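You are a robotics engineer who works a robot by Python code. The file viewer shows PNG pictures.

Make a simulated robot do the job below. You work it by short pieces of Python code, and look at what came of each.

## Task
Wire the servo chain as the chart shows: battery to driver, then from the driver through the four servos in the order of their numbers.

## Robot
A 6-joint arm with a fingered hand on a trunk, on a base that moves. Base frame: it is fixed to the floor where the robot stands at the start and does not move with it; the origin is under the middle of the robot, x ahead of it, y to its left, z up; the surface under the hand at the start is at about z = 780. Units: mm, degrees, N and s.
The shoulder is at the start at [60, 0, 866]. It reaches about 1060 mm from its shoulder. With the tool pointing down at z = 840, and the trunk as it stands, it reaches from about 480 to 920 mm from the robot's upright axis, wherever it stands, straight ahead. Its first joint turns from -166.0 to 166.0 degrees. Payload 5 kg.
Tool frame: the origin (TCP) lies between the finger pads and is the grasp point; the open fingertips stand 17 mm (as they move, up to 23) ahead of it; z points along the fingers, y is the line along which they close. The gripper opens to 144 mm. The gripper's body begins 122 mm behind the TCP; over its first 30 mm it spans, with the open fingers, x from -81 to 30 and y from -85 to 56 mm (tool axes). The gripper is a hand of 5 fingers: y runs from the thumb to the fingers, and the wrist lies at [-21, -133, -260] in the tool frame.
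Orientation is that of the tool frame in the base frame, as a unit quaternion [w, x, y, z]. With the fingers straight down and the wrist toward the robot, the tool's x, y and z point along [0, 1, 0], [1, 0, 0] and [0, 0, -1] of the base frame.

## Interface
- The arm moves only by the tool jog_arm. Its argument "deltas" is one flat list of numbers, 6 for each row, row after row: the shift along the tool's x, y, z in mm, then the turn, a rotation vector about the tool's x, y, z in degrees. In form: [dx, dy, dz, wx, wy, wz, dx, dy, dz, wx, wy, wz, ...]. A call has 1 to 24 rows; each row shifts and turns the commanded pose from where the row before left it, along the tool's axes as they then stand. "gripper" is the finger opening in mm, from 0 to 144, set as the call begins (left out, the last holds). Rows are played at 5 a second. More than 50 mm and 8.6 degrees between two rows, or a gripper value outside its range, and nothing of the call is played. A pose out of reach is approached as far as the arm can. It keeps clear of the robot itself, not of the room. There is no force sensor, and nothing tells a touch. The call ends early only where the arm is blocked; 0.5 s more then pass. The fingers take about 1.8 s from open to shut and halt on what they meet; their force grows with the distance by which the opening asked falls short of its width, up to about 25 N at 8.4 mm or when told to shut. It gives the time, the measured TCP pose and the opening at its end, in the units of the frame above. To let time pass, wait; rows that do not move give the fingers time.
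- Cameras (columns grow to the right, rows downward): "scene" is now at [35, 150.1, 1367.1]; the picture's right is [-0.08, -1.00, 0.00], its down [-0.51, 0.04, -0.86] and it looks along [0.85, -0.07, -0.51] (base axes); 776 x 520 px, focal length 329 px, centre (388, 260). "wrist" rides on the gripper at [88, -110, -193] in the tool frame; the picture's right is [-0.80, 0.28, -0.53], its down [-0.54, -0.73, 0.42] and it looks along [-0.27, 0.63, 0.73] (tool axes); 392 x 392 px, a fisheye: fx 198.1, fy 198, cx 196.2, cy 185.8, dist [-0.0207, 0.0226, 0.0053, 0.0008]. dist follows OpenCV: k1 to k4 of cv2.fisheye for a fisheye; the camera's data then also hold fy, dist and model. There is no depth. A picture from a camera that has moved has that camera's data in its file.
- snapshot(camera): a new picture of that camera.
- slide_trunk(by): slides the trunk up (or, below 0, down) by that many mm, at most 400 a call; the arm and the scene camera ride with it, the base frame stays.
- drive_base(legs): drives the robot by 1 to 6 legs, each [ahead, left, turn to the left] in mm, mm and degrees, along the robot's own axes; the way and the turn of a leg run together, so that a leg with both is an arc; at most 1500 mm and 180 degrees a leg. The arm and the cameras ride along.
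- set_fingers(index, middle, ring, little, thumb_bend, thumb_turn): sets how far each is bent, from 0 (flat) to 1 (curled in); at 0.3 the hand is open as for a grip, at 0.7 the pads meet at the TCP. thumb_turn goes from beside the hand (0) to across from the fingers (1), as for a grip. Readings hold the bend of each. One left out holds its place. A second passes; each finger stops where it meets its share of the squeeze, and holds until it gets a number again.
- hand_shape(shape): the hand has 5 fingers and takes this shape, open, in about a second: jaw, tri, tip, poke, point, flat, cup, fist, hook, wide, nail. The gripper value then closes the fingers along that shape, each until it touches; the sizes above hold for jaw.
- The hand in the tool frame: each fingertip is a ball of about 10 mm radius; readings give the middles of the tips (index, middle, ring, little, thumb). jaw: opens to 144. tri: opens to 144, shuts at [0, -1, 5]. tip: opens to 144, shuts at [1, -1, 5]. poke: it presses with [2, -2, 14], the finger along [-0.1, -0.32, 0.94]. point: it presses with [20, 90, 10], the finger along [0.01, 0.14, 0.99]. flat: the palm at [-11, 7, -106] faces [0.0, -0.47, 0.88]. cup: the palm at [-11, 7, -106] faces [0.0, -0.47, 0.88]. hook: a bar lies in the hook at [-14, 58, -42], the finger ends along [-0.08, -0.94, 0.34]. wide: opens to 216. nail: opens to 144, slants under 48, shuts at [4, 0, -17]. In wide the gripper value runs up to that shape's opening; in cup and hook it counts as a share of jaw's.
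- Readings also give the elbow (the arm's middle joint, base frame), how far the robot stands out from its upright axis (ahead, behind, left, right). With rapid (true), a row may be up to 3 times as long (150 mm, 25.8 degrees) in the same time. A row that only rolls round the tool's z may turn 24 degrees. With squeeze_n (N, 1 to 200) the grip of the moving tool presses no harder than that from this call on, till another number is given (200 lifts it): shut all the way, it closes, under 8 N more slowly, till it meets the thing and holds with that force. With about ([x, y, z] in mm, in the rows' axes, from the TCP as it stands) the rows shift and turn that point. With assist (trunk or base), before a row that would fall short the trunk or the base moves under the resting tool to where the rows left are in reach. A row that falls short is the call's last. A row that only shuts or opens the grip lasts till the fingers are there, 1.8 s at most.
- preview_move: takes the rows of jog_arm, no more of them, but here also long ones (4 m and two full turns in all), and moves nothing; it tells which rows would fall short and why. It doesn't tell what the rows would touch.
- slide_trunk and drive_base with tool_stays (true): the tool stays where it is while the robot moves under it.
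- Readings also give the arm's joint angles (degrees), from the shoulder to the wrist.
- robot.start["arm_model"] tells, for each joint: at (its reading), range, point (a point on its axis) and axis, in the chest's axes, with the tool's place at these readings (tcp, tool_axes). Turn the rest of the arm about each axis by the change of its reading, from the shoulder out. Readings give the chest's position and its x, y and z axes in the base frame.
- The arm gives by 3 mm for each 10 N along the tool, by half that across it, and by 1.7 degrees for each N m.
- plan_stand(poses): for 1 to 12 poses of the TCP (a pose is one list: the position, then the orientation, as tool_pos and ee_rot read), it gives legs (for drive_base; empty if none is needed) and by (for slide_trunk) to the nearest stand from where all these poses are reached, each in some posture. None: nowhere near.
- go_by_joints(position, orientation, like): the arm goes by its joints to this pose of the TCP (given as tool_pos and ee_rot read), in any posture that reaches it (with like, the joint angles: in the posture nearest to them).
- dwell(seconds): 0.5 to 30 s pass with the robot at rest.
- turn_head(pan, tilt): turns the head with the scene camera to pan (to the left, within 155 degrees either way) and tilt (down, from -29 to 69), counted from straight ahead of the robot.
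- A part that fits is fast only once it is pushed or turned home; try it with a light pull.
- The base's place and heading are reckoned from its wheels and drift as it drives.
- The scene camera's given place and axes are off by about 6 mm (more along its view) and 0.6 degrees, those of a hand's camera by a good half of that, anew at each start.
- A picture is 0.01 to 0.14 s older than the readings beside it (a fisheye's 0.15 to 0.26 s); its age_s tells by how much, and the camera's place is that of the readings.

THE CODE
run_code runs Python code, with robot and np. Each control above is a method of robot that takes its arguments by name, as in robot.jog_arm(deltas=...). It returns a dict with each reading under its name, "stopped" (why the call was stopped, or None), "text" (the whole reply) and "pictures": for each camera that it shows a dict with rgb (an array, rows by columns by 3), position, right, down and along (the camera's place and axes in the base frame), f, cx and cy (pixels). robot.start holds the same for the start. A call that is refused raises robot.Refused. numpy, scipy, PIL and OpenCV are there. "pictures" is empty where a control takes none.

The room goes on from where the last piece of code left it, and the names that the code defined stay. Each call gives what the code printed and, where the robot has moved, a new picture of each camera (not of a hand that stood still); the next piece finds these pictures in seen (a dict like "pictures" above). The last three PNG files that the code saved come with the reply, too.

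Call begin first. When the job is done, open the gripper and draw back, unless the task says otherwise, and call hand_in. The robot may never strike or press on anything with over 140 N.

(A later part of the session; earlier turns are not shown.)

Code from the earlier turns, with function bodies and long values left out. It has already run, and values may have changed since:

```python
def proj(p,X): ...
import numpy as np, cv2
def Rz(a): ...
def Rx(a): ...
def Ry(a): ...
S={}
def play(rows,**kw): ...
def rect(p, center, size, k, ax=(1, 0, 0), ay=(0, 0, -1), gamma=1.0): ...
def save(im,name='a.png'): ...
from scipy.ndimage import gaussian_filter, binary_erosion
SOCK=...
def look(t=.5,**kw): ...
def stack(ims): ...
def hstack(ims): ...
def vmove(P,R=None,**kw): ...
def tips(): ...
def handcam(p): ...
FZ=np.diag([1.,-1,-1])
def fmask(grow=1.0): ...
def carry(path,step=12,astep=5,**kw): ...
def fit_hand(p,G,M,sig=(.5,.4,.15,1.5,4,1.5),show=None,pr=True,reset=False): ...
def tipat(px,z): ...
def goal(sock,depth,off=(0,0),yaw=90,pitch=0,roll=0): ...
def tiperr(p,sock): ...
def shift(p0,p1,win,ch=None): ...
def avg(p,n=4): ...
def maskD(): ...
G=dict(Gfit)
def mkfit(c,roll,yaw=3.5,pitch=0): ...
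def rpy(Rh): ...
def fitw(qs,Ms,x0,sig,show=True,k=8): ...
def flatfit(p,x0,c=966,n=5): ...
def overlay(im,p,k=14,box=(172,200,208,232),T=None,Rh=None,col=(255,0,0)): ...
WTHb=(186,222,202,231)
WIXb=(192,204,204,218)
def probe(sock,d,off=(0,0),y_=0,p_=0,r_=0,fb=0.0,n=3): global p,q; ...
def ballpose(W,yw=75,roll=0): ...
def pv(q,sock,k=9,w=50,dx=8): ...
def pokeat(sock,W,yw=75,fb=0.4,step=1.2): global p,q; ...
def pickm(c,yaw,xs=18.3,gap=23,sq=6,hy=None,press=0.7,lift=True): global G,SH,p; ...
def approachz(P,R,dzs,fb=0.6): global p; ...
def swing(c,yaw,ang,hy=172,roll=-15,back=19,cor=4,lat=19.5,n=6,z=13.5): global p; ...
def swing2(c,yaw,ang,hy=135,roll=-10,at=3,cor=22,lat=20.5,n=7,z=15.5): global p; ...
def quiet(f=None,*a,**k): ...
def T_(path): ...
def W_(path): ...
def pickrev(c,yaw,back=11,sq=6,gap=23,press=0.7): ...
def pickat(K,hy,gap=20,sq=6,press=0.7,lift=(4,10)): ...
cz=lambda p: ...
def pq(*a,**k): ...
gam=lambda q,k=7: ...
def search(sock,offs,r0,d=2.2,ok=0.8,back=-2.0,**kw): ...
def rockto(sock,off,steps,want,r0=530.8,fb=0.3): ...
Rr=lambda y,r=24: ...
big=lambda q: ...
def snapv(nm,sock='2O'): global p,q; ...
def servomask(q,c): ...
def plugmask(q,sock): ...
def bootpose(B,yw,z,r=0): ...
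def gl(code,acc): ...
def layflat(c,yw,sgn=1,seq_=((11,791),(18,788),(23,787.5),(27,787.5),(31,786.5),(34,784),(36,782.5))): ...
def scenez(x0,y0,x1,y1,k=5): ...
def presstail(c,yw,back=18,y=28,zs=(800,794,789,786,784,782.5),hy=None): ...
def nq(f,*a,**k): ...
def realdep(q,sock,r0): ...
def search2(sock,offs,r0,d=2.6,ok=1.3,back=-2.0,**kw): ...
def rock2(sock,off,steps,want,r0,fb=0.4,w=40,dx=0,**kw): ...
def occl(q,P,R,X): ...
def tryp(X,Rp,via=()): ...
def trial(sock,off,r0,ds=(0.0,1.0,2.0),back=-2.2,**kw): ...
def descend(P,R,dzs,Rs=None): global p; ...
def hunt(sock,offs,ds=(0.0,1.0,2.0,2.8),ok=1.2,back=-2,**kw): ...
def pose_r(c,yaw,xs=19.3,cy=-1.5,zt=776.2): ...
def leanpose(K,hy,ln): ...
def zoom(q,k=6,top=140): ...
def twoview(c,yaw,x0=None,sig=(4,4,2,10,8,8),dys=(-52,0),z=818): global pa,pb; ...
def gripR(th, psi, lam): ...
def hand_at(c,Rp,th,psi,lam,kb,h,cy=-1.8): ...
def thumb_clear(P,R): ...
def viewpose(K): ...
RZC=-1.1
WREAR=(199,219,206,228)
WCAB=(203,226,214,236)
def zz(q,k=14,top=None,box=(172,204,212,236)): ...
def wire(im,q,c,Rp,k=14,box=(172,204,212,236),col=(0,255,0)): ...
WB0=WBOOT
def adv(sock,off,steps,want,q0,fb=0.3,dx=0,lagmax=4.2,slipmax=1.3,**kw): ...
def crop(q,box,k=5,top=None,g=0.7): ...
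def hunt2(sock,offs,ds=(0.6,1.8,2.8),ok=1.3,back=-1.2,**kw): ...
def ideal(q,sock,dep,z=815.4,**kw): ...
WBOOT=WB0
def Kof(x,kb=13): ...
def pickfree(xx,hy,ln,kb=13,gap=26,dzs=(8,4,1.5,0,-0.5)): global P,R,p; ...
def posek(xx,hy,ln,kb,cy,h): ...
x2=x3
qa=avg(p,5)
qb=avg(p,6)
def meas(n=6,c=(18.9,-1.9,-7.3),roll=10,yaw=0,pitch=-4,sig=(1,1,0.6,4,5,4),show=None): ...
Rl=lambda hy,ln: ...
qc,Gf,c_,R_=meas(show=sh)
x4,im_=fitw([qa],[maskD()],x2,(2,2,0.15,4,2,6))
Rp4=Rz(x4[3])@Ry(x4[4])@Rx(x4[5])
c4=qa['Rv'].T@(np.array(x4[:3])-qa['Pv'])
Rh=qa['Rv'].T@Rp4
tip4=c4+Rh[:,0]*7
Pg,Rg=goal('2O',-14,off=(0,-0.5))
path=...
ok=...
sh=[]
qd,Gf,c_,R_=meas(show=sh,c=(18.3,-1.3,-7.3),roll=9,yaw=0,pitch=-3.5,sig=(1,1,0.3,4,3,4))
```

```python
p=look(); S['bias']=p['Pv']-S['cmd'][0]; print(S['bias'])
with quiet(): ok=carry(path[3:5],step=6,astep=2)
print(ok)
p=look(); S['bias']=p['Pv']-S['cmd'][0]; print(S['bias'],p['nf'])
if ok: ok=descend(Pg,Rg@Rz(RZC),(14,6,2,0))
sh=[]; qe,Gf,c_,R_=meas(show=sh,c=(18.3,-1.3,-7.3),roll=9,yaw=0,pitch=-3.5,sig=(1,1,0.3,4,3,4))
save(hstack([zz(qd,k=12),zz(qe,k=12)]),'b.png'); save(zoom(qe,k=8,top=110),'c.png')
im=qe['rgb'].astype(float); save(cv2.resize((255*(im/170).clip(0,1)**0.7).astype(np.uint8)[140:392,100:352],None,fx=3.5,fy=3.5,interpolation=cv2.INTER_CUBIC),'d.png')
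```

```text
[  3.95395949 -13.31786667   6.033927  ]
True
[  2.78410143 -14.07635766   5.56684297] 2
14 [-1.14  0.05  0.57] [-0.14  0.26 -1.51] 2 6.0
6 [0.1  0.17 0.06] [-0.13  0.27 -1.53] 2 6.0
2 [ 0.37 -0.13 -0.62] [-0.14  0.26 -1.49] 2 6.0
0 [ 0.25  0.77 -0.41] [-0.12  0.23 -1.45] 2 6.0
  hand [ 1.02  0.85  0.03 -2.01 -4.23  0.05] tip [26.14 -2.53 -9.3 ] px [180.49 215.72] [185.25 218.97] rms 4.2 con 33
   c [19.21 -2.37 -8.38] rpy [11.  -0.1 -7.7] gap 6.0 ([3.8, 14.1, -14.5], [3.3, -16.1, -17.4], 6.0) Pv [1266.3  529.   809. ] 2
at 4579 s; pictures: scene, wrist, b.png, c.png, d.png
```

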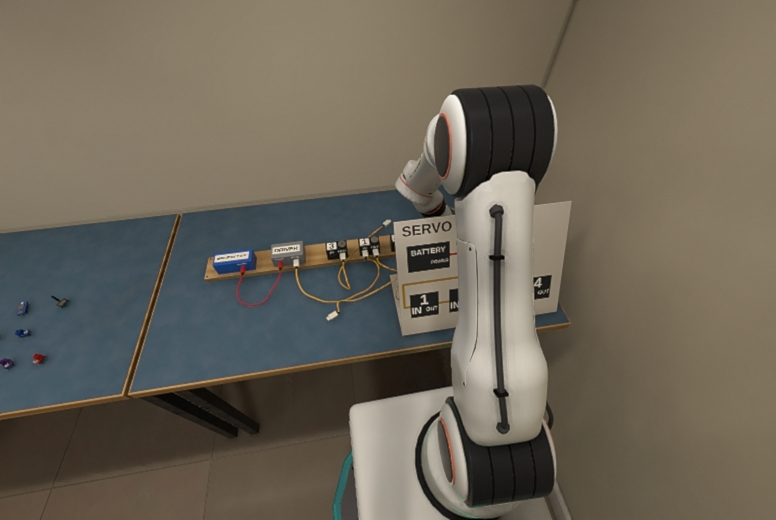

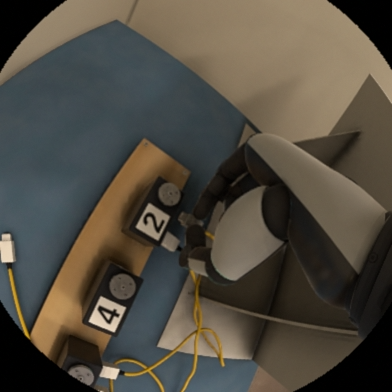

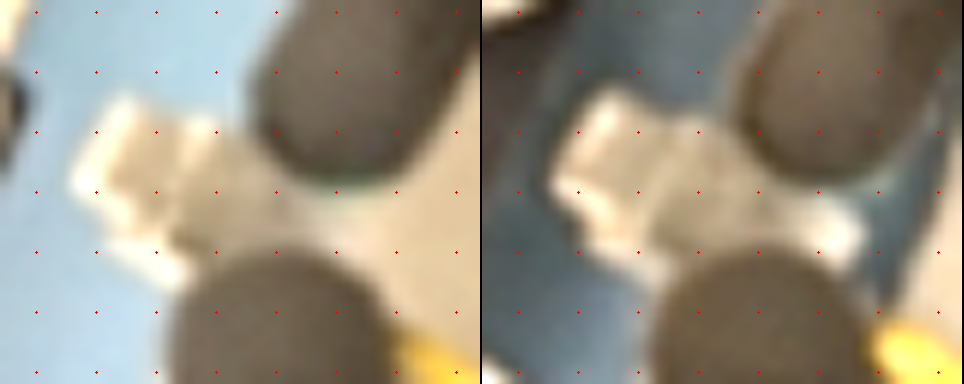

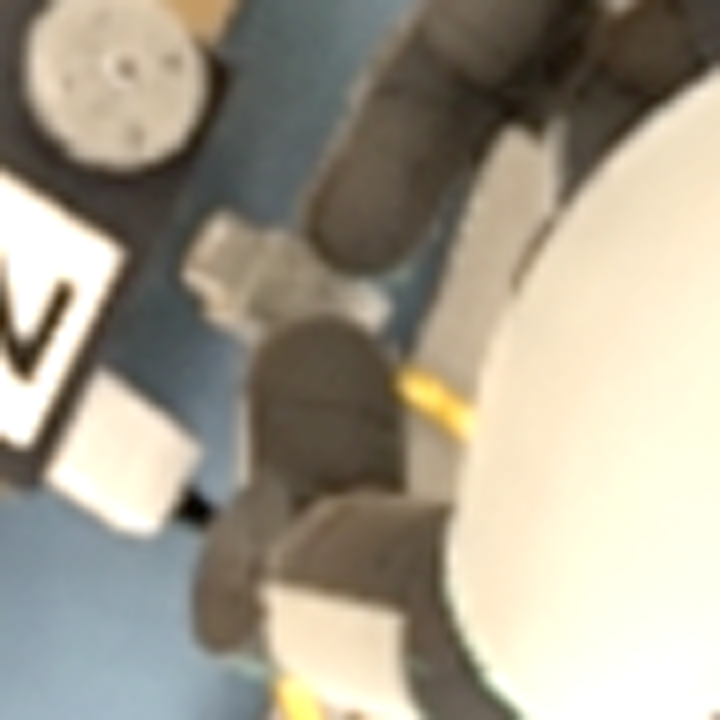

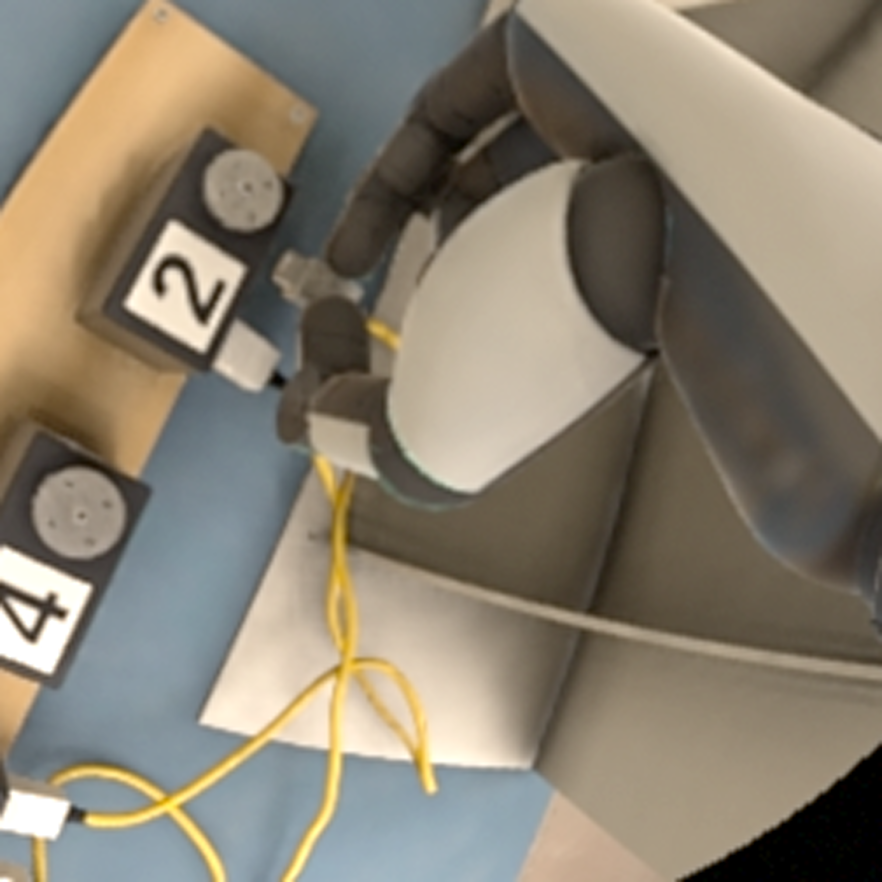

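```python
print(WBOOT,WB0,WREAR,WCAB,WTHb,WIXb)
G['T']=np.array(tipat((180.55,215.75),-7.9)); print(G['T'])
ref=qe; seq=[]; S['off']=(0,-0.5); S['kw']={}
for d in (-10,-7,-4.5,-3,-2.2): e=probe('2O',d,off=(0,-0.5),fb=0.6,n=2)
q=avg(seq[-1],5); qref=q
save(hstack([zz(qe,k=12),zz(q,k=12)]),'b.png'); save(pv(q,'2O',dx=-10,w=60),'a.png')
```

```text
(202, 224, 209, 232) (202, 224, 209, 232) (199, 219, 206, 228) (203, 226, 214, 236) (186, 222, 202, 231) (192, 204, 204, 218)
[25.59905194 -1.70235078 -7.9       ]
!! off [  2.3 -14.6   4.9] None
(-10, (0, -0.5), 0, 0, 0) tip [  0.59 -10.05  -0.35] rot [ 0.1  0.3 -0.4] th [ 0.08 -0.07] ix [0.12 0.09] boot [1.27 0.59] gap 6.0
!! off [  2.3 -14.6   5.2] None
(-7, (0, -0.5), 0, 0, 0) tip [-0.48 -7.73 -0.14] rot [ 0.   0.4 -0.4] th [ 0.08 -0.11] ix [0.03 0.01] boot [1.91 1.72] gap 6.0
!! off [  2.4 -15.6   5.9] None
(-4.5, (0, -0.5), 0, 0, 0) tip [-0.11 -5.07  0.61] rot [ 0.1  0.4 -0.4] th [0.23 0.03] ix [-0.06 -0.19] boot [-0.11 -2.24] gap 5.9
!! off [  3.2 -15.4   5.6] None
(-3, (0, -0.5), 0, 0, 0) tip [ 0.61 -3.49 -0.96] rot [ 0.1  0.3 -0.4] th [0.31 0.13] ix [-0.01 -0.15] boot [-0.02 -2.6 ] gap 5.9
!! off [  2.5 -13.9   5.6] None
(-2.2, (0, -0.5), 0, 0, 0) tip [ 0.06 -2.83 -0.49] rot [ 0.1  0.3 -0.4] th [0.34 0.13] ix [-0.02 -0.17] boot [ 0.08 -1.94] gap 5.9
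at 4586 s; pictures: scene, wrist, b.png, a.png
```

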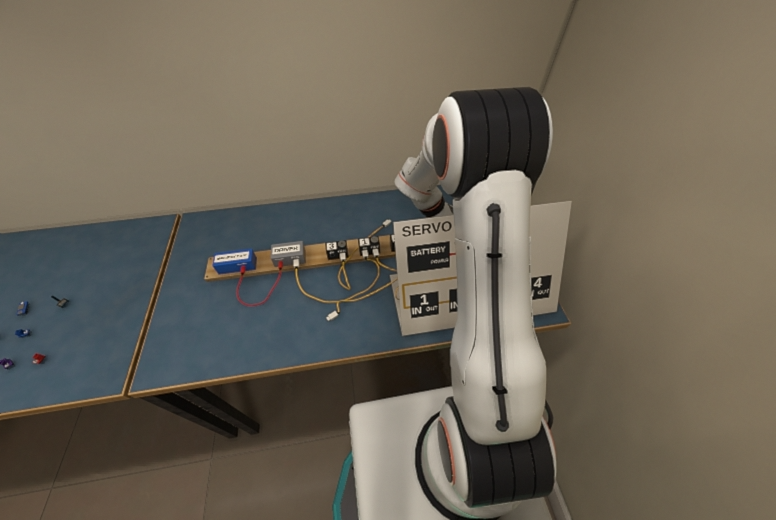

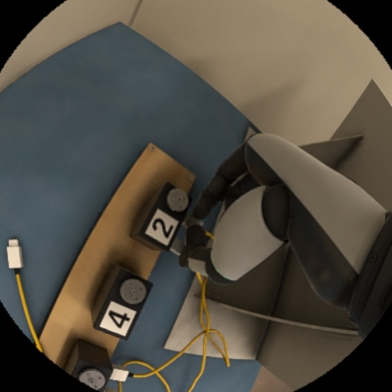

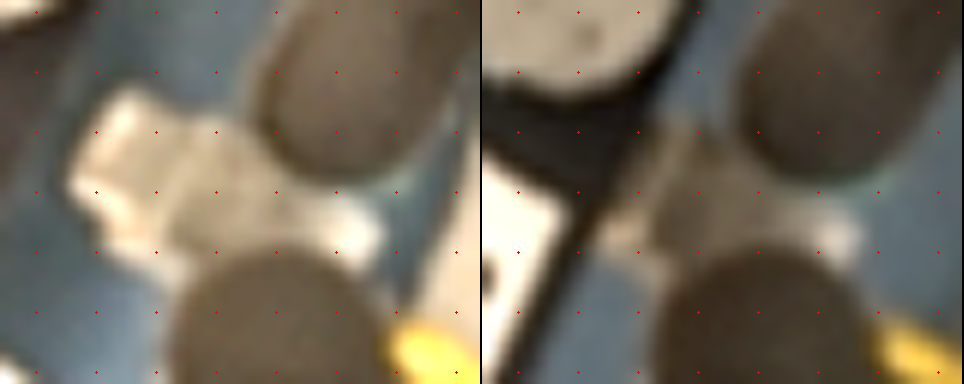

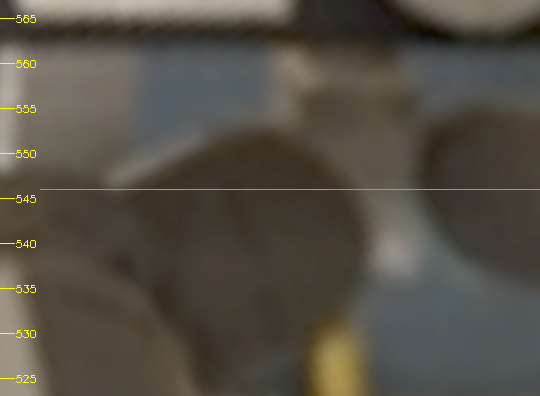

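```python
WBOOT=(199,219,206,228)
with quiet():
    for i in range(2): e=probe('2O',-1.5,off=(0,-0.5),fb=0.6,n=1)
print(e)
q0=avg(seq[-1],6); ref=q0
dep,q=adv('2O',(0,-0.5),[(-0.3,0),(0.7,0),(1.7,0),(2.6,0)],3,q0,lagmax=2.2,slipmax=0.8)
```

```text
[-0.44297199 -2.19730174 -0.07601839]
(-0.3, 0) tip [ 0.3 -0.7 -0.8] rear [0. 0.] cab [0.4 0.2] real -0.75 ([3.8, 14.1, -14.5], [3.3, -16.1, -17.4], 6.0)
(0.7, 0) tip [ 0.2 -0.1 -0.7] rear [0.1 0. ] cab [0.6 0.3] real -0.18 ([3.8, 14.1, -14.5], [3.3, -16.1, -17.4], 6.0)
(1.7, 0) tip [ 0.1  0.2 -1. ] rear [0.1 0. ] cab [0.8 0.3] real 0.11 ([3.8, 14.1, -14.5], [3.3, -16.1, -17.4], 6.1)
(2.6, 0) tip [ 0.3  1.3 -1. ] rear [ 0.2 -0.1] cab [1.3 0.2] real 1.14 ([3.8, 14.1, -14.5], [3.3, -16.1, -17.4], 6.1)
at 4592 s; pictures: scene, wrist, a.png
```

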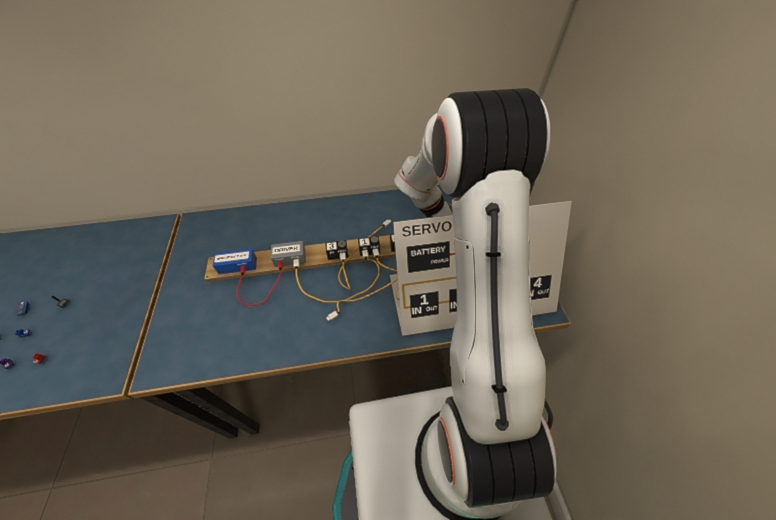

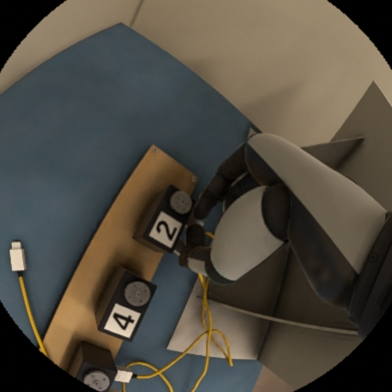

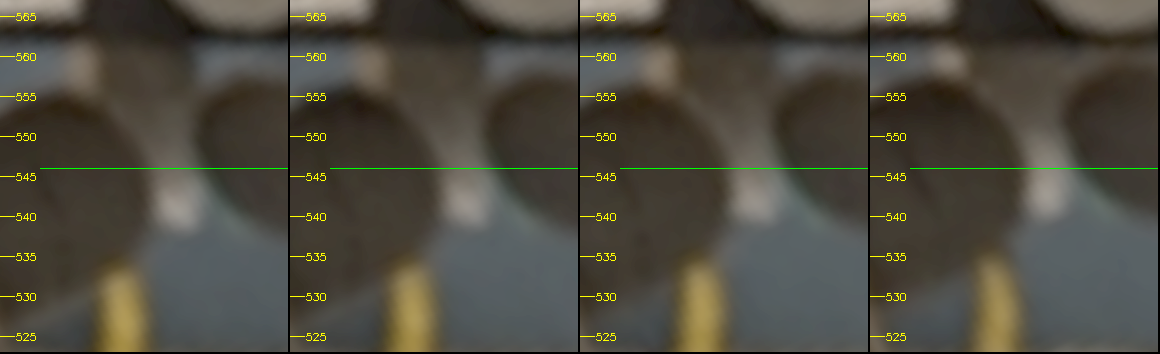

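```python
dep,q=adv('2O',(0,-0.5),[(3.3,0),(4.0,0)],4,q0,lagmax=2.9,slipmax=0.9)
save(hstack([zz(q0,k=12),zz(q,k=12)]),'b.png')
```

```text
(3.3, 0) tip [-0.6  2.6 -0.9] rear [0.9 0.1] cab [1.5 0.1] real 1.71 ([3.8, 14.1, -14.5], [2.9, -14.4, -17.9], 6.1)
(4.0, 0) tip [0.2 2.9 0.1] rear [ 0.8 -0. ] cab [1.7 0. ] real 2.13 ([4.4, 13.0, -14.5], [2.9, -14.4, -17.9], 5.7)
at 4594 s; pictures: scene, wrist, a.png, b.png
```

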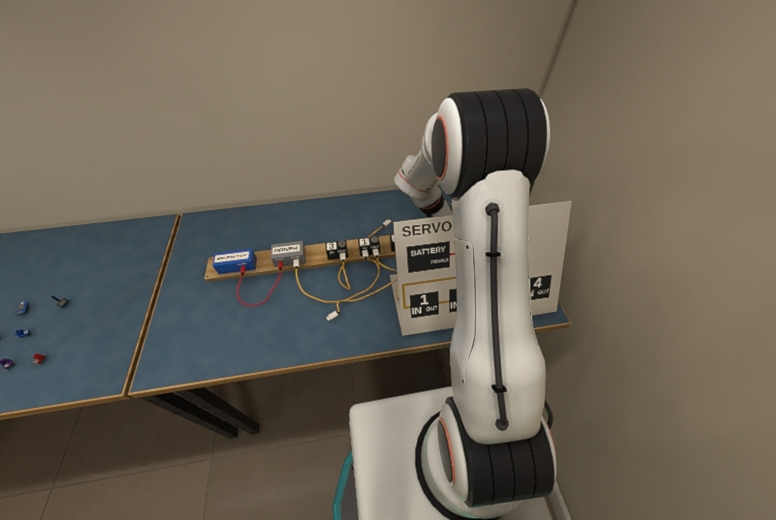

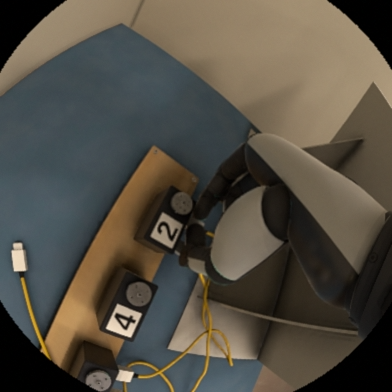

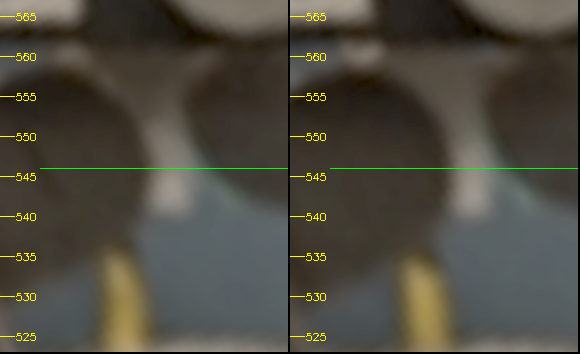

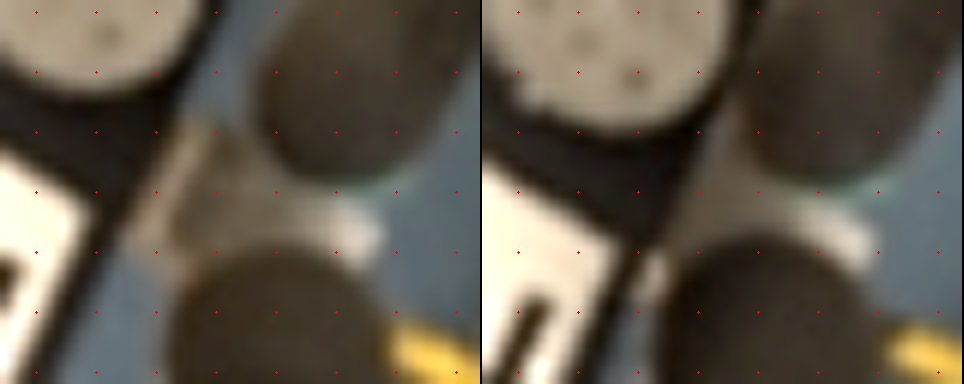

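```python
def rearedge(q,sock,u0=1.5,u1=5.5,z=None):
    s_=SOCK[sock]; k=8
    im=rect(q,(s_[0],545,(s_[2]+3) if z is None else z),(36,44),k,ay=(0,-1,0),gamma=0.55).astype(float)
    pr=im[:,int((18+u0)*k):int((18+u1)*k),0].mean(1)
    g=np.gradient(gaussian_filter(pr,2)); i0,i1=int((567-547)*k),int((567-535)*k)
    i=i0+np.argmin(g[i0:i1]); return round(567-i/k,2)
for p_ in seq[-9:]:
    print(tiperr(p_,'2O').round(2), rearedge(p_,'2O'))
p=look(); q=avg(p,8); print(tiperr(p,'2O').round(2),rearedge(q,'2O'),tips(),SOCK['2O'])
save(hstack([zoom(q0,k=7,top=80),zoom(q,k=7,top=80)]),'b.png'); save(hstack([pv(q0,'2O',dx=-10,w=64),pv(q,'2O',dx=-10,w=64)]),'a.png')
```

```text
[ 0.06 -2.83 -0.49] 536.62
[ 0.92 -2.15 -0.36] 537.38
[-0.44 -2.2  -0.08] 536.75
[ 0.31 -0.72 -0.78] 538.62
[ 0.16 -0.1  -0.65] 539.38
[ 0.14  0.18 -0.97] 539.5
[ 0.27  1.26 -0.97] 540.12
[-0.6   2.63 -0.9 ] 540.62
[0.2  2.89 0.05] 540.12
[0.26 2.96 0.09] 540.25 ([4.4, 13.0, -14.5], [2.9, -14.4, -17.9], 5.7) [1266.   568.   816.2]
at 4595 s; pictures: scene, wrist, b.png, a.png
```

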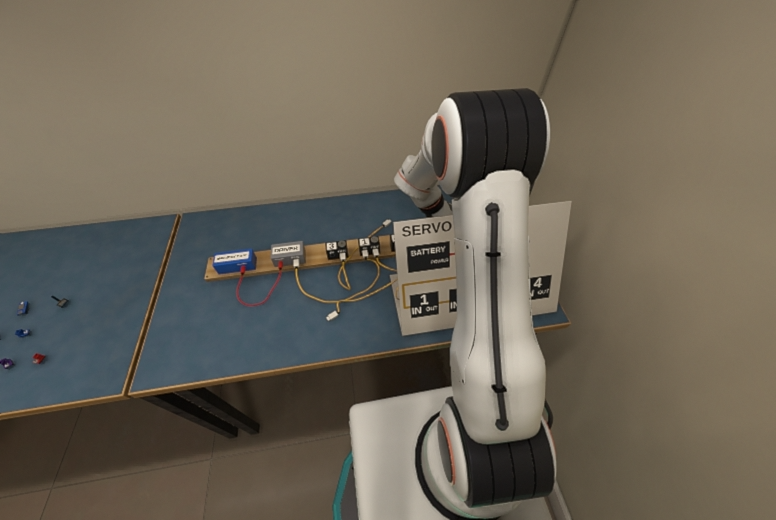

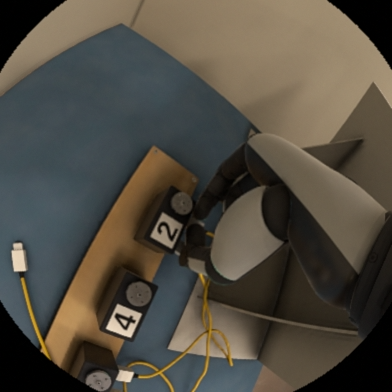

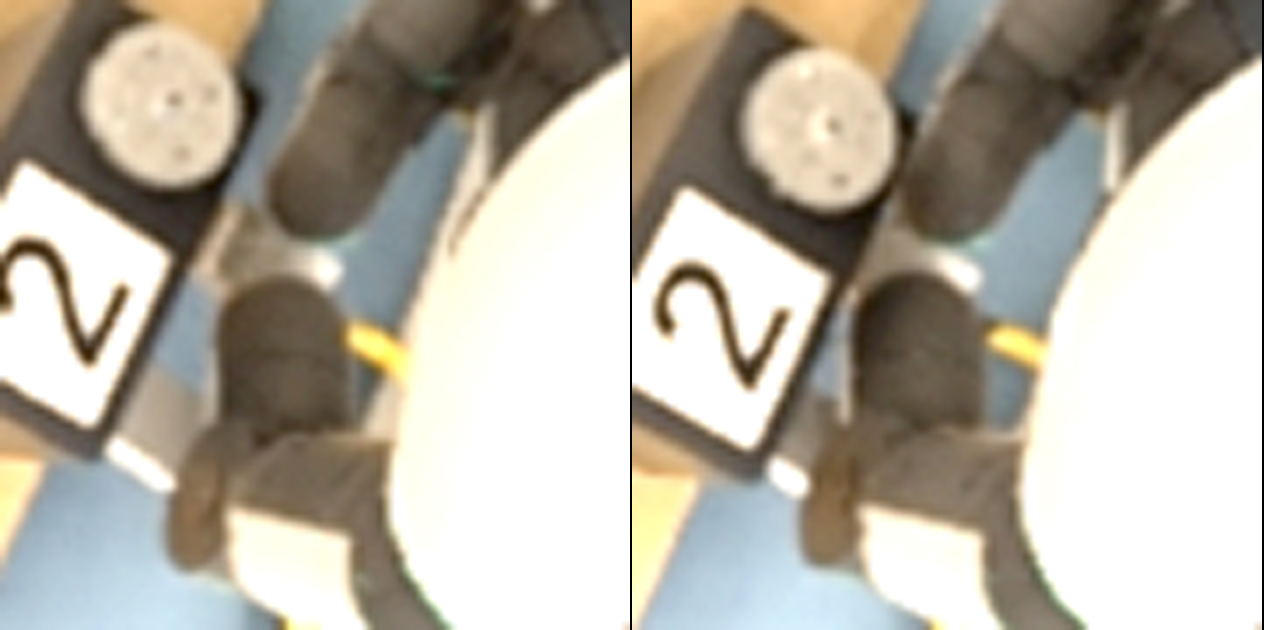

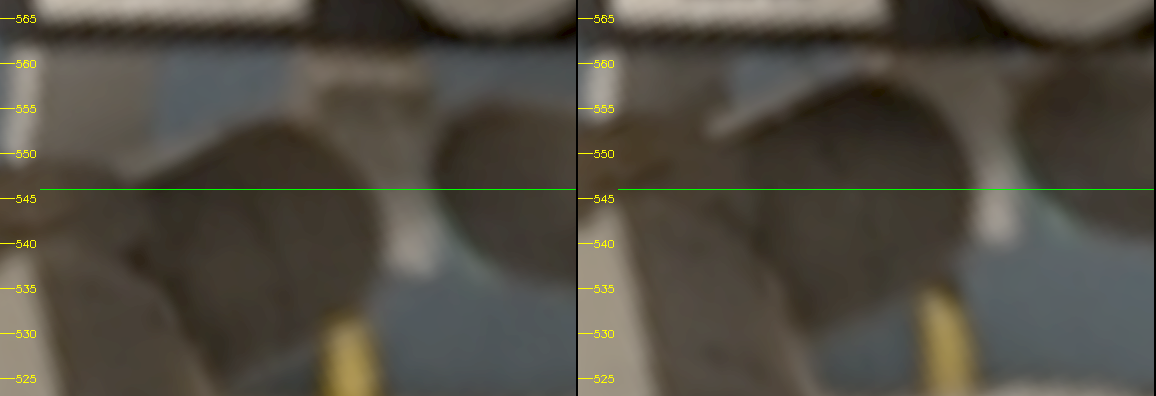

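```python
with quiet():
    for d in (1.5,-1,-5,-13): e=probe('2O',d,off=(0,0),fb=0.3,n=1)
sh=[]; qf,Gf,c_,R_=meas(n=8,show=sh,c=(17.3,-1.0,-6.5),roll=9,yaw=0,pitch=-1,sig=(1,1,0.3,4,3,4))
save(hstack([zz(qe,k=14),zz(qf,k=14)]),'b.png'); save(sh[0],'c.png')
print(shift(qe,qf,WREAR),shift(qe,qf,(176,210,186,224)),shift(qe,qf,WTHb),shift(qe,qf,WIXb))
```

```text
hand [-0.29  2.21 -0.03  5.95  0.5   1.93] tip [23.99 -3.93 -5.97] px [180.26 218.6 ] [185.43 221.52] rms 3.3 con 29
   c [17.   -3.68 -5.93] rpy [ 3.1  2.  -0.4] gap 5.7 ([4.4, 13.0, -14.5], [2.9, -14.4, -17.9], 5.7) Pv [1266.4  529.5  809.6] 2
[0.97752607 0.52409   ] [0.23774951 2.76016034] [ 0.00354848 -0.19211989] [-0.51007515 -0.02977236]
at 4602 s; pictures: scene, wrist, b.png, c.png
```

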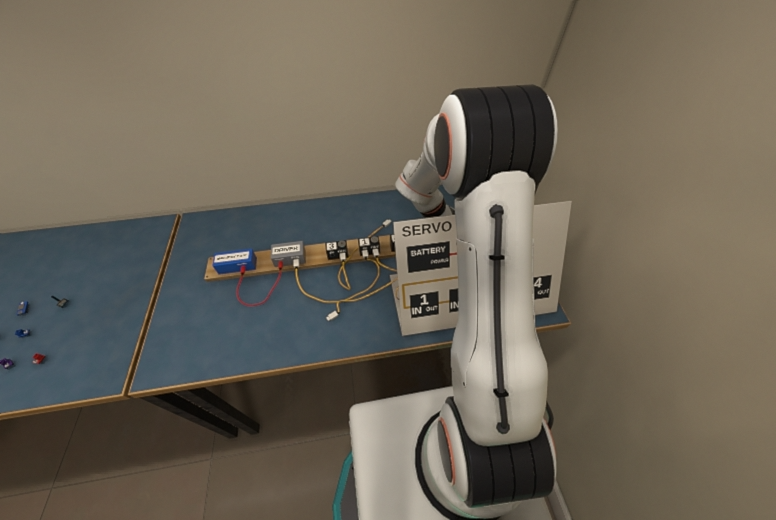

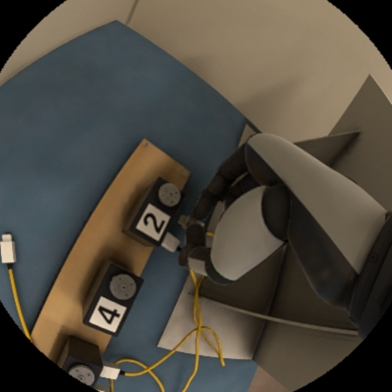

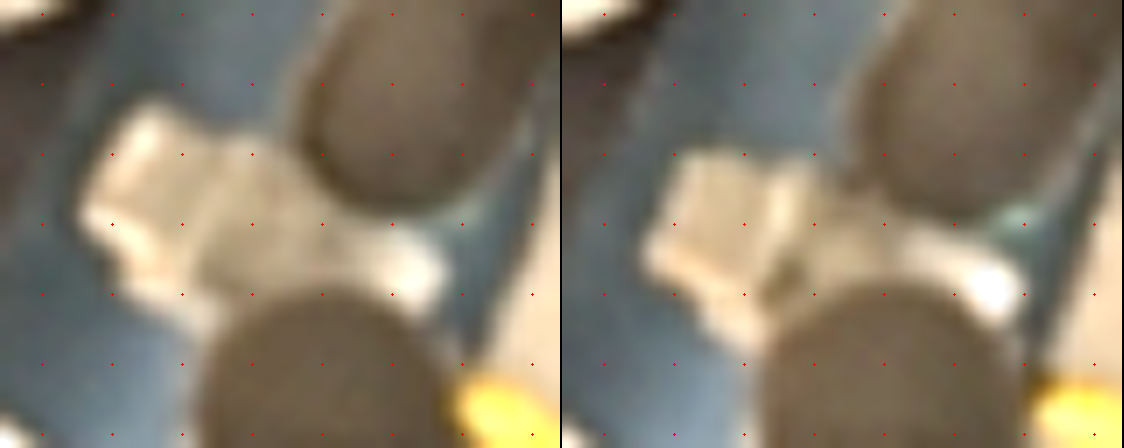

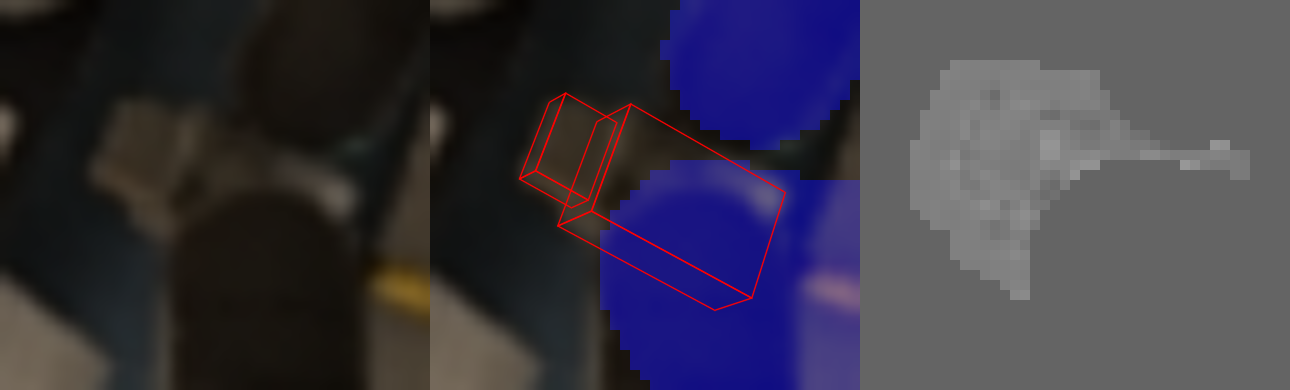

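```python
Pg,Rg=goal('2O',-14,off=(0,0))
with quiet(): ok=carry([(Pg+[0,0,25],Rg),(Pg+[0,12,50],Rg),((1250,565,890),Rl(90,4))],step=6,astep=2)
print(ok,S['r']['finger_gap'])
if ok:
    with quiet(): ok=carry([((1180,590,895),Rl(98,4)),((1100,620,895),Rl(112,4)),((1040,665,885),Rl(128,6)),((1005,710,845),Rl(140,14))],step=10,astep=3)
print(ok,S['r']['finger_gap'])
p=look(); S['bias']=p['Pv']-S['cmd'][0]; print(S['bias'],p['nf'])
sh=[]; qg,Gf,c_,R_=meas(n=8,show=sh,c=(17.3,-2.0,-6.5),roll=9,yaw=4,pitch=0,sig=(1,1,0.3,4,4,4))
save(hstack([zz(qf,k=14),zz(qg,k=14)]),'b.png'); save(sh[0],'c.png')
```

```text
True 6.2
True 5.8
[ 6.42836968 -6.94767024  5.987924  ] 4
  hand [-0.17  2.64 -0.16 -0.71 -1.43 -0.86] tip [23.94 -4.8  -6.47] px [180.25 219.14] [185.44 221.96] rms 4.9 con 44
   c [16.96 -4.4  -6.35] rpy [ 9.7  3.1 -1.5] gap 5.8 ([3.8, 12.7, -15.3], [2.7, -15.4, -18.3], 5.8) Pv [1007.8  716.6  845.1] 4
at 4616 s; pictures: scene, wrist, b.png, c.png
```

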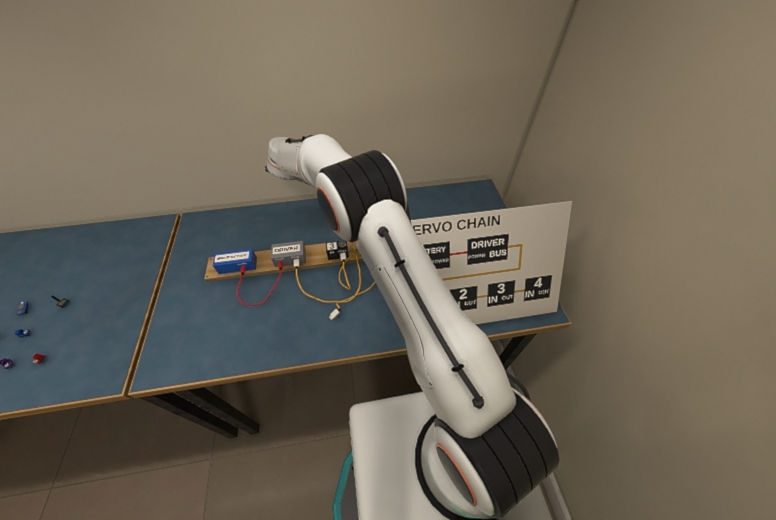

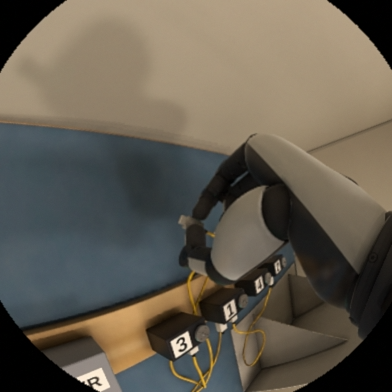

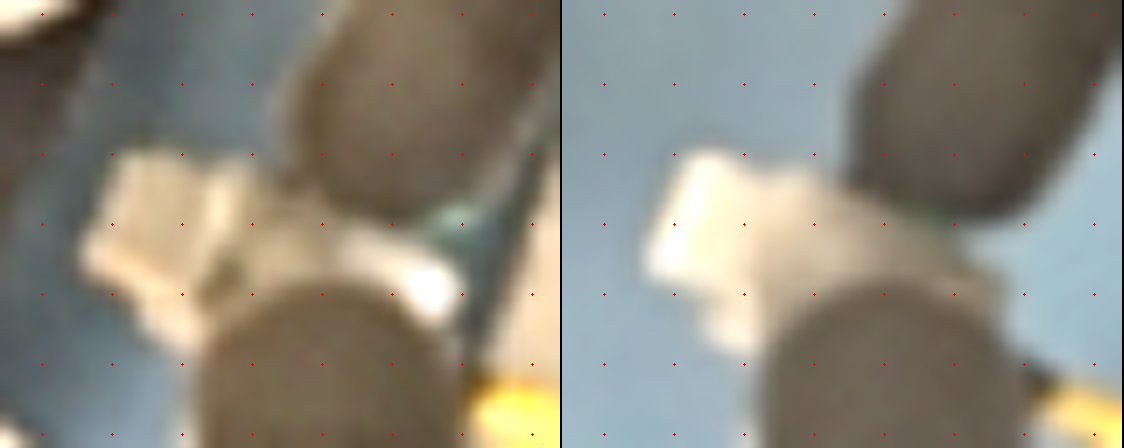

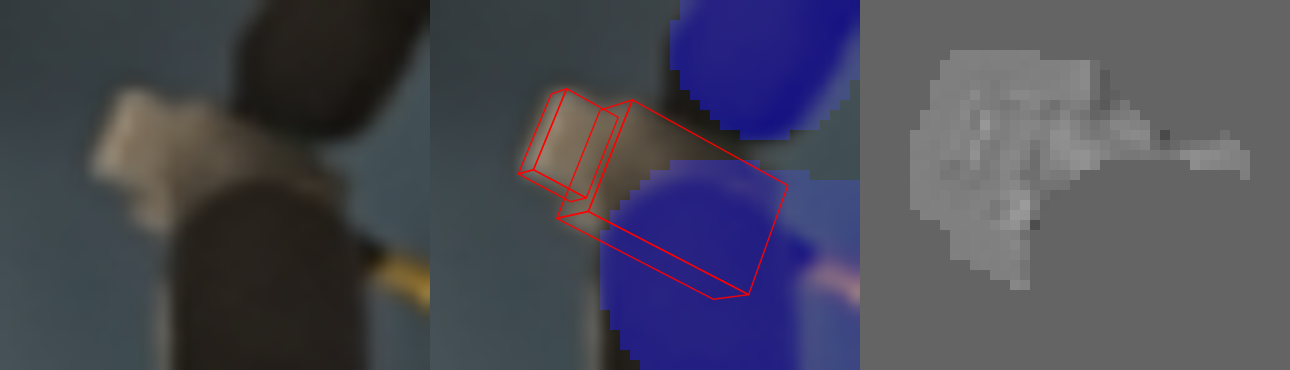

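```python
Gr=Rx(-6)@FZ@Rz(4)@Ry(0); Gc=np.array([17,-3.3,-6.2])
Rp=Rz(141)@Ry(19); Rh=Rp@Gr.T; Ph=np.array([984,729,783.6])-Rh@Gc
print(W_([(Ph+[0,0,30]-S['bias'],Rh),(Ph-S['bias'],Rh)]))
ok=descend(Ph,Rh@Rz(RZC),(30,15,6,2,0))
ims=[zoom(avg(look(),3),k=4,top=160)]
with quiet():
    play([[0]*6]*2,gripper=12,squeeze_n=6); ims.append(zoom(avg(look(),3),k=4,top=160))
    play([[0]*6]*2,gripper=18,squeeze_n=200); play([[0]*6]*2,gripper=26); ims.append(zoom(avg(look(),3),k=4,top=160))
    vmove(Ph+[0,0,6],Rh,step=3); vmove(Ph+[0,0,16],Rh,step=4)
p=look(); q=avg(p,4)
x2,im_=fitw([q],[fmask(2)],(984,729,783.4,141,19,0),(3,3,0.3,8,5,5)); x2,im_=fitw([q],[fmask(2)],x2,(3,3,0.3,8,5,5))
save(hstack(ims),'a.png'); save(stack(im_),'f.png')
```

```text
(True, 0.0, {})
30 [0.96 1.46 0.22] [ 0.02  0.2  -1.1 ] 3 6.3
15 [-0.58 -0.18  0.55] [ 0.04  0.22 -1.16] 2 6.1
6 [ 0.64 -0.28 -0.64] [-0.03  0.18 -1.16] 3 6.1
2 [ 0.73 -0.52  0.37] [ 0.06  0.12 -1.15] 2 6.1
0 [0.39 0.32 1.16] [ 0.13  0.19 -1.13] 2 6.0
[987.48 728.17 783.99 147.87   6.19   7.81] cost 101.4 510
[987.06 728.23 784.47 147.97   5.89   7.93] cost 84.4 512
at 4631 s; pictures: scene, wrist, a.png, f.png
```

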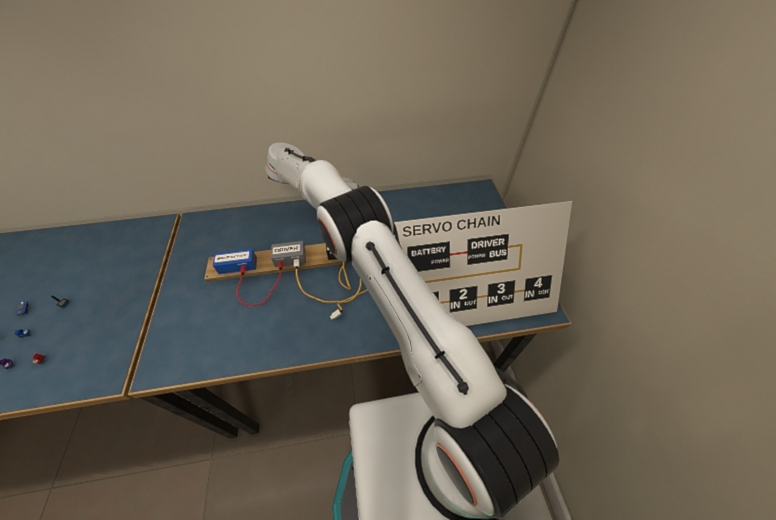

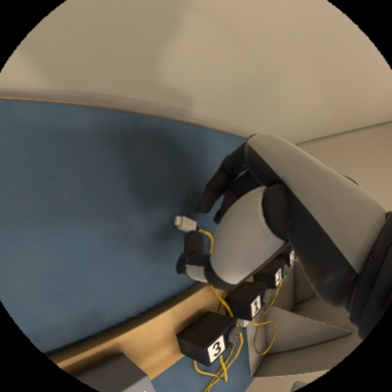

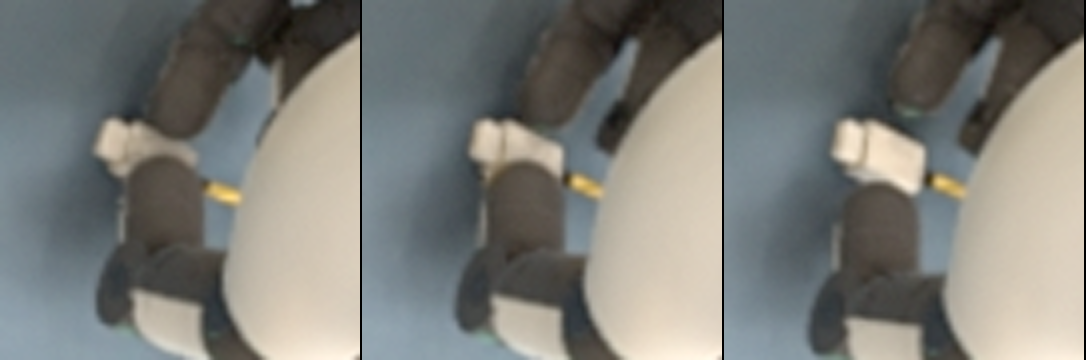

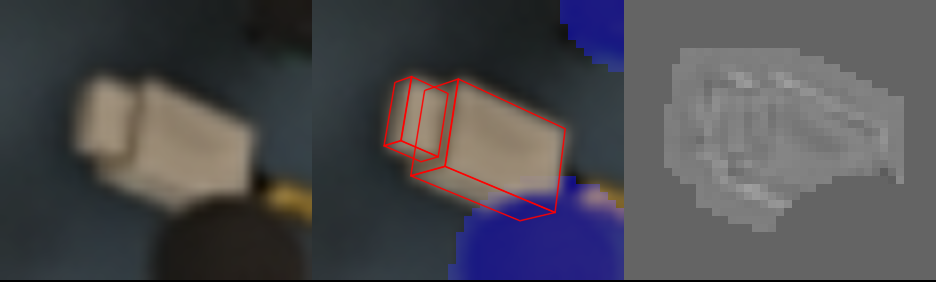

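```python
x2=twoview((987,728),148,x0=x2,sig=(3,3,1,8,6,6),dys=(-45,0),z=815)
print(np.round(x2,2))
```

```text
[987.15 728.48 784.08 147.     8.14   7.52] cost 317.3 1160
[987.15 728.48 784.08 147.     8.14   7.52] cost 317.0 1160
[987.15 728.48 784.08 147.     8.14   7.52]
at 4636 s; pictures: scene, wrist, f.png
```

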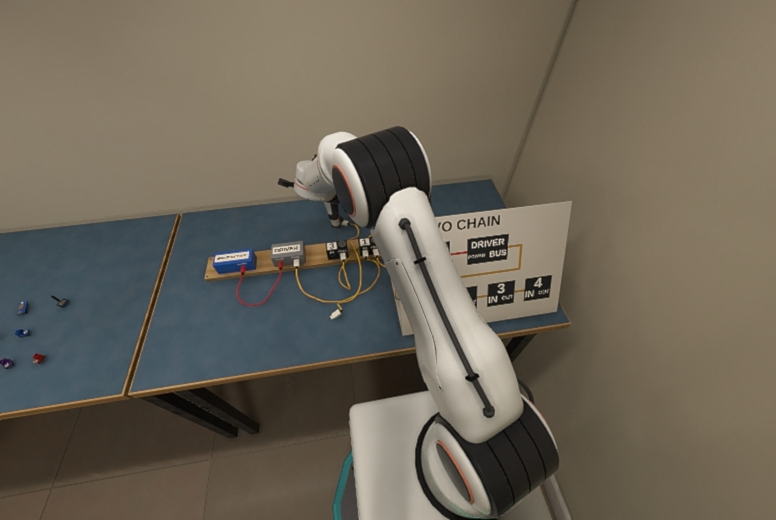

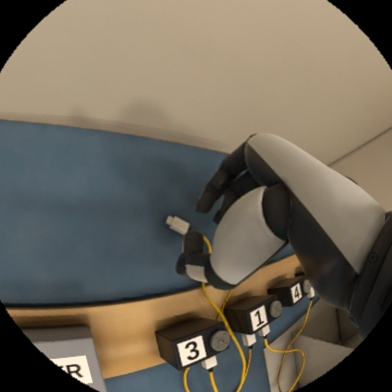

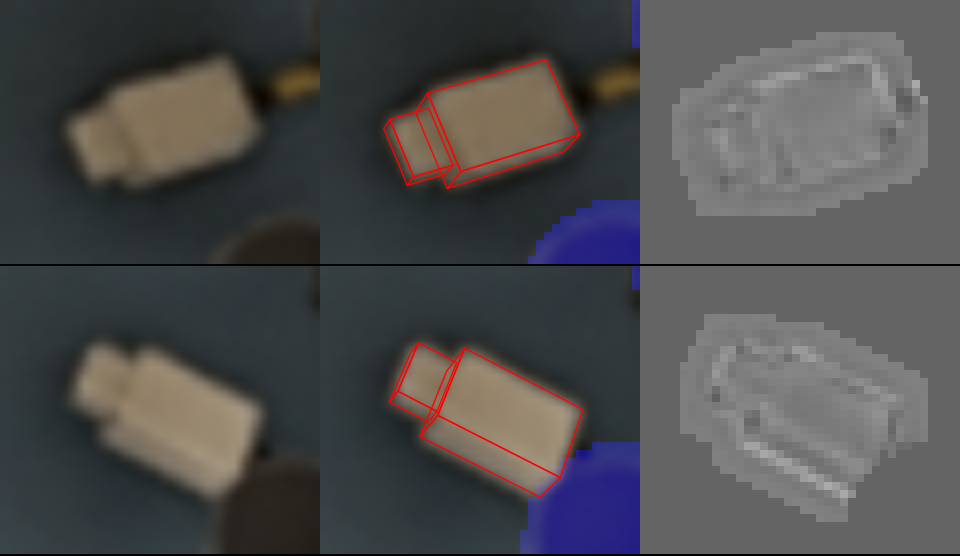

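```python
def plugR(x): return Rz(x[3])@Ry(x[4])@Rx(x[5])
c=np.array(x2[:3]); Rp=plugR(x2)
P1,R1=hand_at(c,Rp,0,2,2,15.0,8.3,-1.3)
print(W_([(P1+[0,0,25]-S['bias'],R1),(P1-S['bias'],R1)]))
ok=descend(P1,R1@Rz(RZC),(25,16,10,6,3))
p=look(); q=avg(p,4)
x3,im_=fitw([q],[fmask(2)],x2,(3,3,0.1,3,0.5,0.5))
c=np.array(x3[:3]); Rp=plugR(x3); P1,R1=hand_at(c,Rp,0,2,2,15.0,8.3,-1.3)
ok=descend(P1,R1@Rz(RZC),(1.5,0.3,0))
p=look(); q0=avg(p,4)
print('K',(p['Rv'].T@(Kof(x3,15.0)-p['Pv'])).round(1), rpy(p['Rv'].T@Rp).round(1))
save(hstack([zoom(q0,k=5,top=160)]),'a.png')
```

```text
(True, 0.0, {})
25 [-0.54 -0.37 -1.3 ] [-0.2   0.11 -1.09] 3 23.4
16 [-0.56 -0.36 -0.37] [-0.18  0.11 -1.05] 3 23.4
10 [-0.61  0.21  0.03] [-0.19  0.18 -1.13] 3 23.4
6 [ 0.69 -0.93 -0.15] [-0.18  0.07 -1.04] 3 23.4
3 [0.2  0.7  0.51] [-0.2   0.12 -1.06] 3 23.4
[987.06 728.55 784.13 147.2    7.73   7.81] cost 143.1 597
1.5 [-0.71  0.28 -0.3 ] [-0.17 -0.02 -1.15] 3 23.4
0.3 [0.04 0.35 1.29] [-0.16  0.1  -1.27] 3 23.7
0 [-0.32  0.57  1.25] [-0.01  0.07 -1.36] 3 23.9
K [ 3.4 -1.5 -7.1] [ 0.3 -1.8 -1.7]
at 4647 s; pictures: scene, wrist, a.png
```

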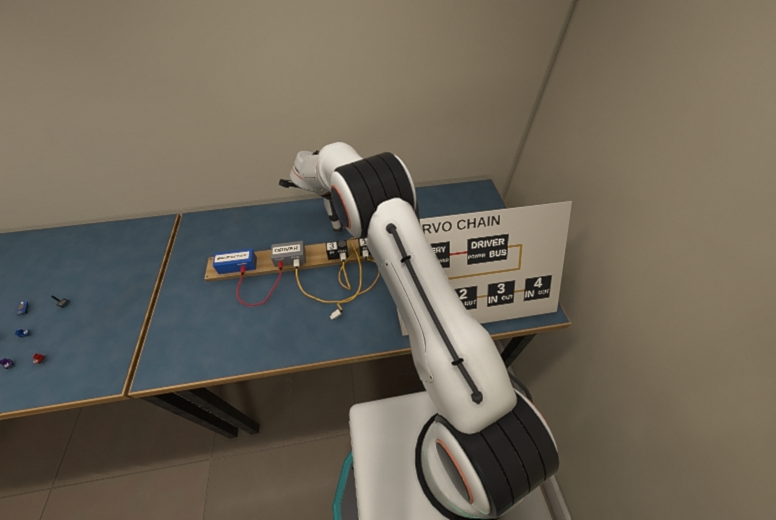

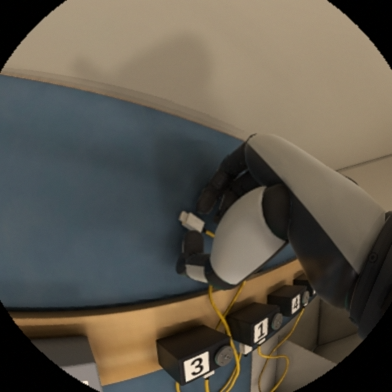

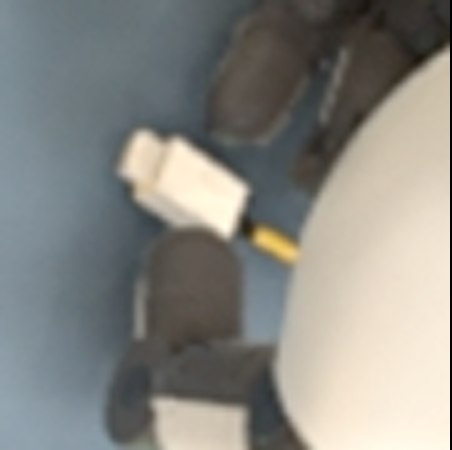

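```python
S['bias']=S['bias']-np.array([0,0,1.2])
ims=[]
with quiet(): vmove(P1,R1@Rz(RZC),step=2); play([[0]*6],gripper=17,squeeze_n=6)
p=look(); print((p['Pv']-P1).round(2),tips()); ims.append(zoom(avg(p,3),k=4,top=160))
with quiet(): play([[0]*6]*3,gripper=0,squeeze_n=6)
p=look(); print((p['Pv']-P1).round(2),tips()); ims.append(zoom(avg(p,3),k=4,top=160))
with quiet(): play([[0]*6]*3,gripper=0,squeeze_n=10)
p=look(); qa=avg(p,5); print((p['Pv']-P1).round(2),tips()); ims.append(zoom(qa,k=4,top=160))
print('K',(p['Rv'].T@(Kof(x3,15.0)-p['Pv'])).round(1),'tip',(p['Rv'].T@(Kof(x3,-7)-p['Pv'])).round(1))
with quiet(): vmove(P1+[0,0,8],R1,step=3); vmove(P1+[0,0,30],R1,step=6)
sh=[]; qb,Gf,c_,R_=meas(n=8,show=sh,c=(18.5,-1.2,-8.3),roll=0,yaw=0,pitch=-2,sig=(1,1,0.3,4,3,4))
save(hstack(ims),'a.png'); save(hstack([zz(qa,k=14),zz(qb,k=14)]),'b.png'); save(sh[0],'c.png')
```

```text
[-0.29 -1.2   0.68] ([3.8, 18.3, -16.4], [3.2, -19.8, -18.1], 16.7)
[-0.16 -0.63  0.35] ([4.4, 14.6, -16.0], [2.7, -15.6, -17.6], 9.3)
[-0.14 -0.57  0.46] ([4.4, 14.6, -16.0], [2.7, -15.6, -17.6], 8.7)
K [ 4.  -0.7 -7.9] tip [25.9  0.  -8.6]
  hand [ 0.98  0.19  0.1  -3.44 -3.41 -1.46] tip [ 26.37  -0.86 -10.03] px [181.13 214.2 ] [185.92 217.65] rms 5.6 con 71
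   c [19.41 -1.03 -9.37] rpy [ 3.3 -1.7 -5.4] gap 8.2 ([4.4, 14.6, -16.0], [2.9, -15.1, -17.6], 8.2) Pv [1004.9  717.   808.4] 4
at 4656 s; pictures: scene, wrist, a.png, b.png, c.png
```

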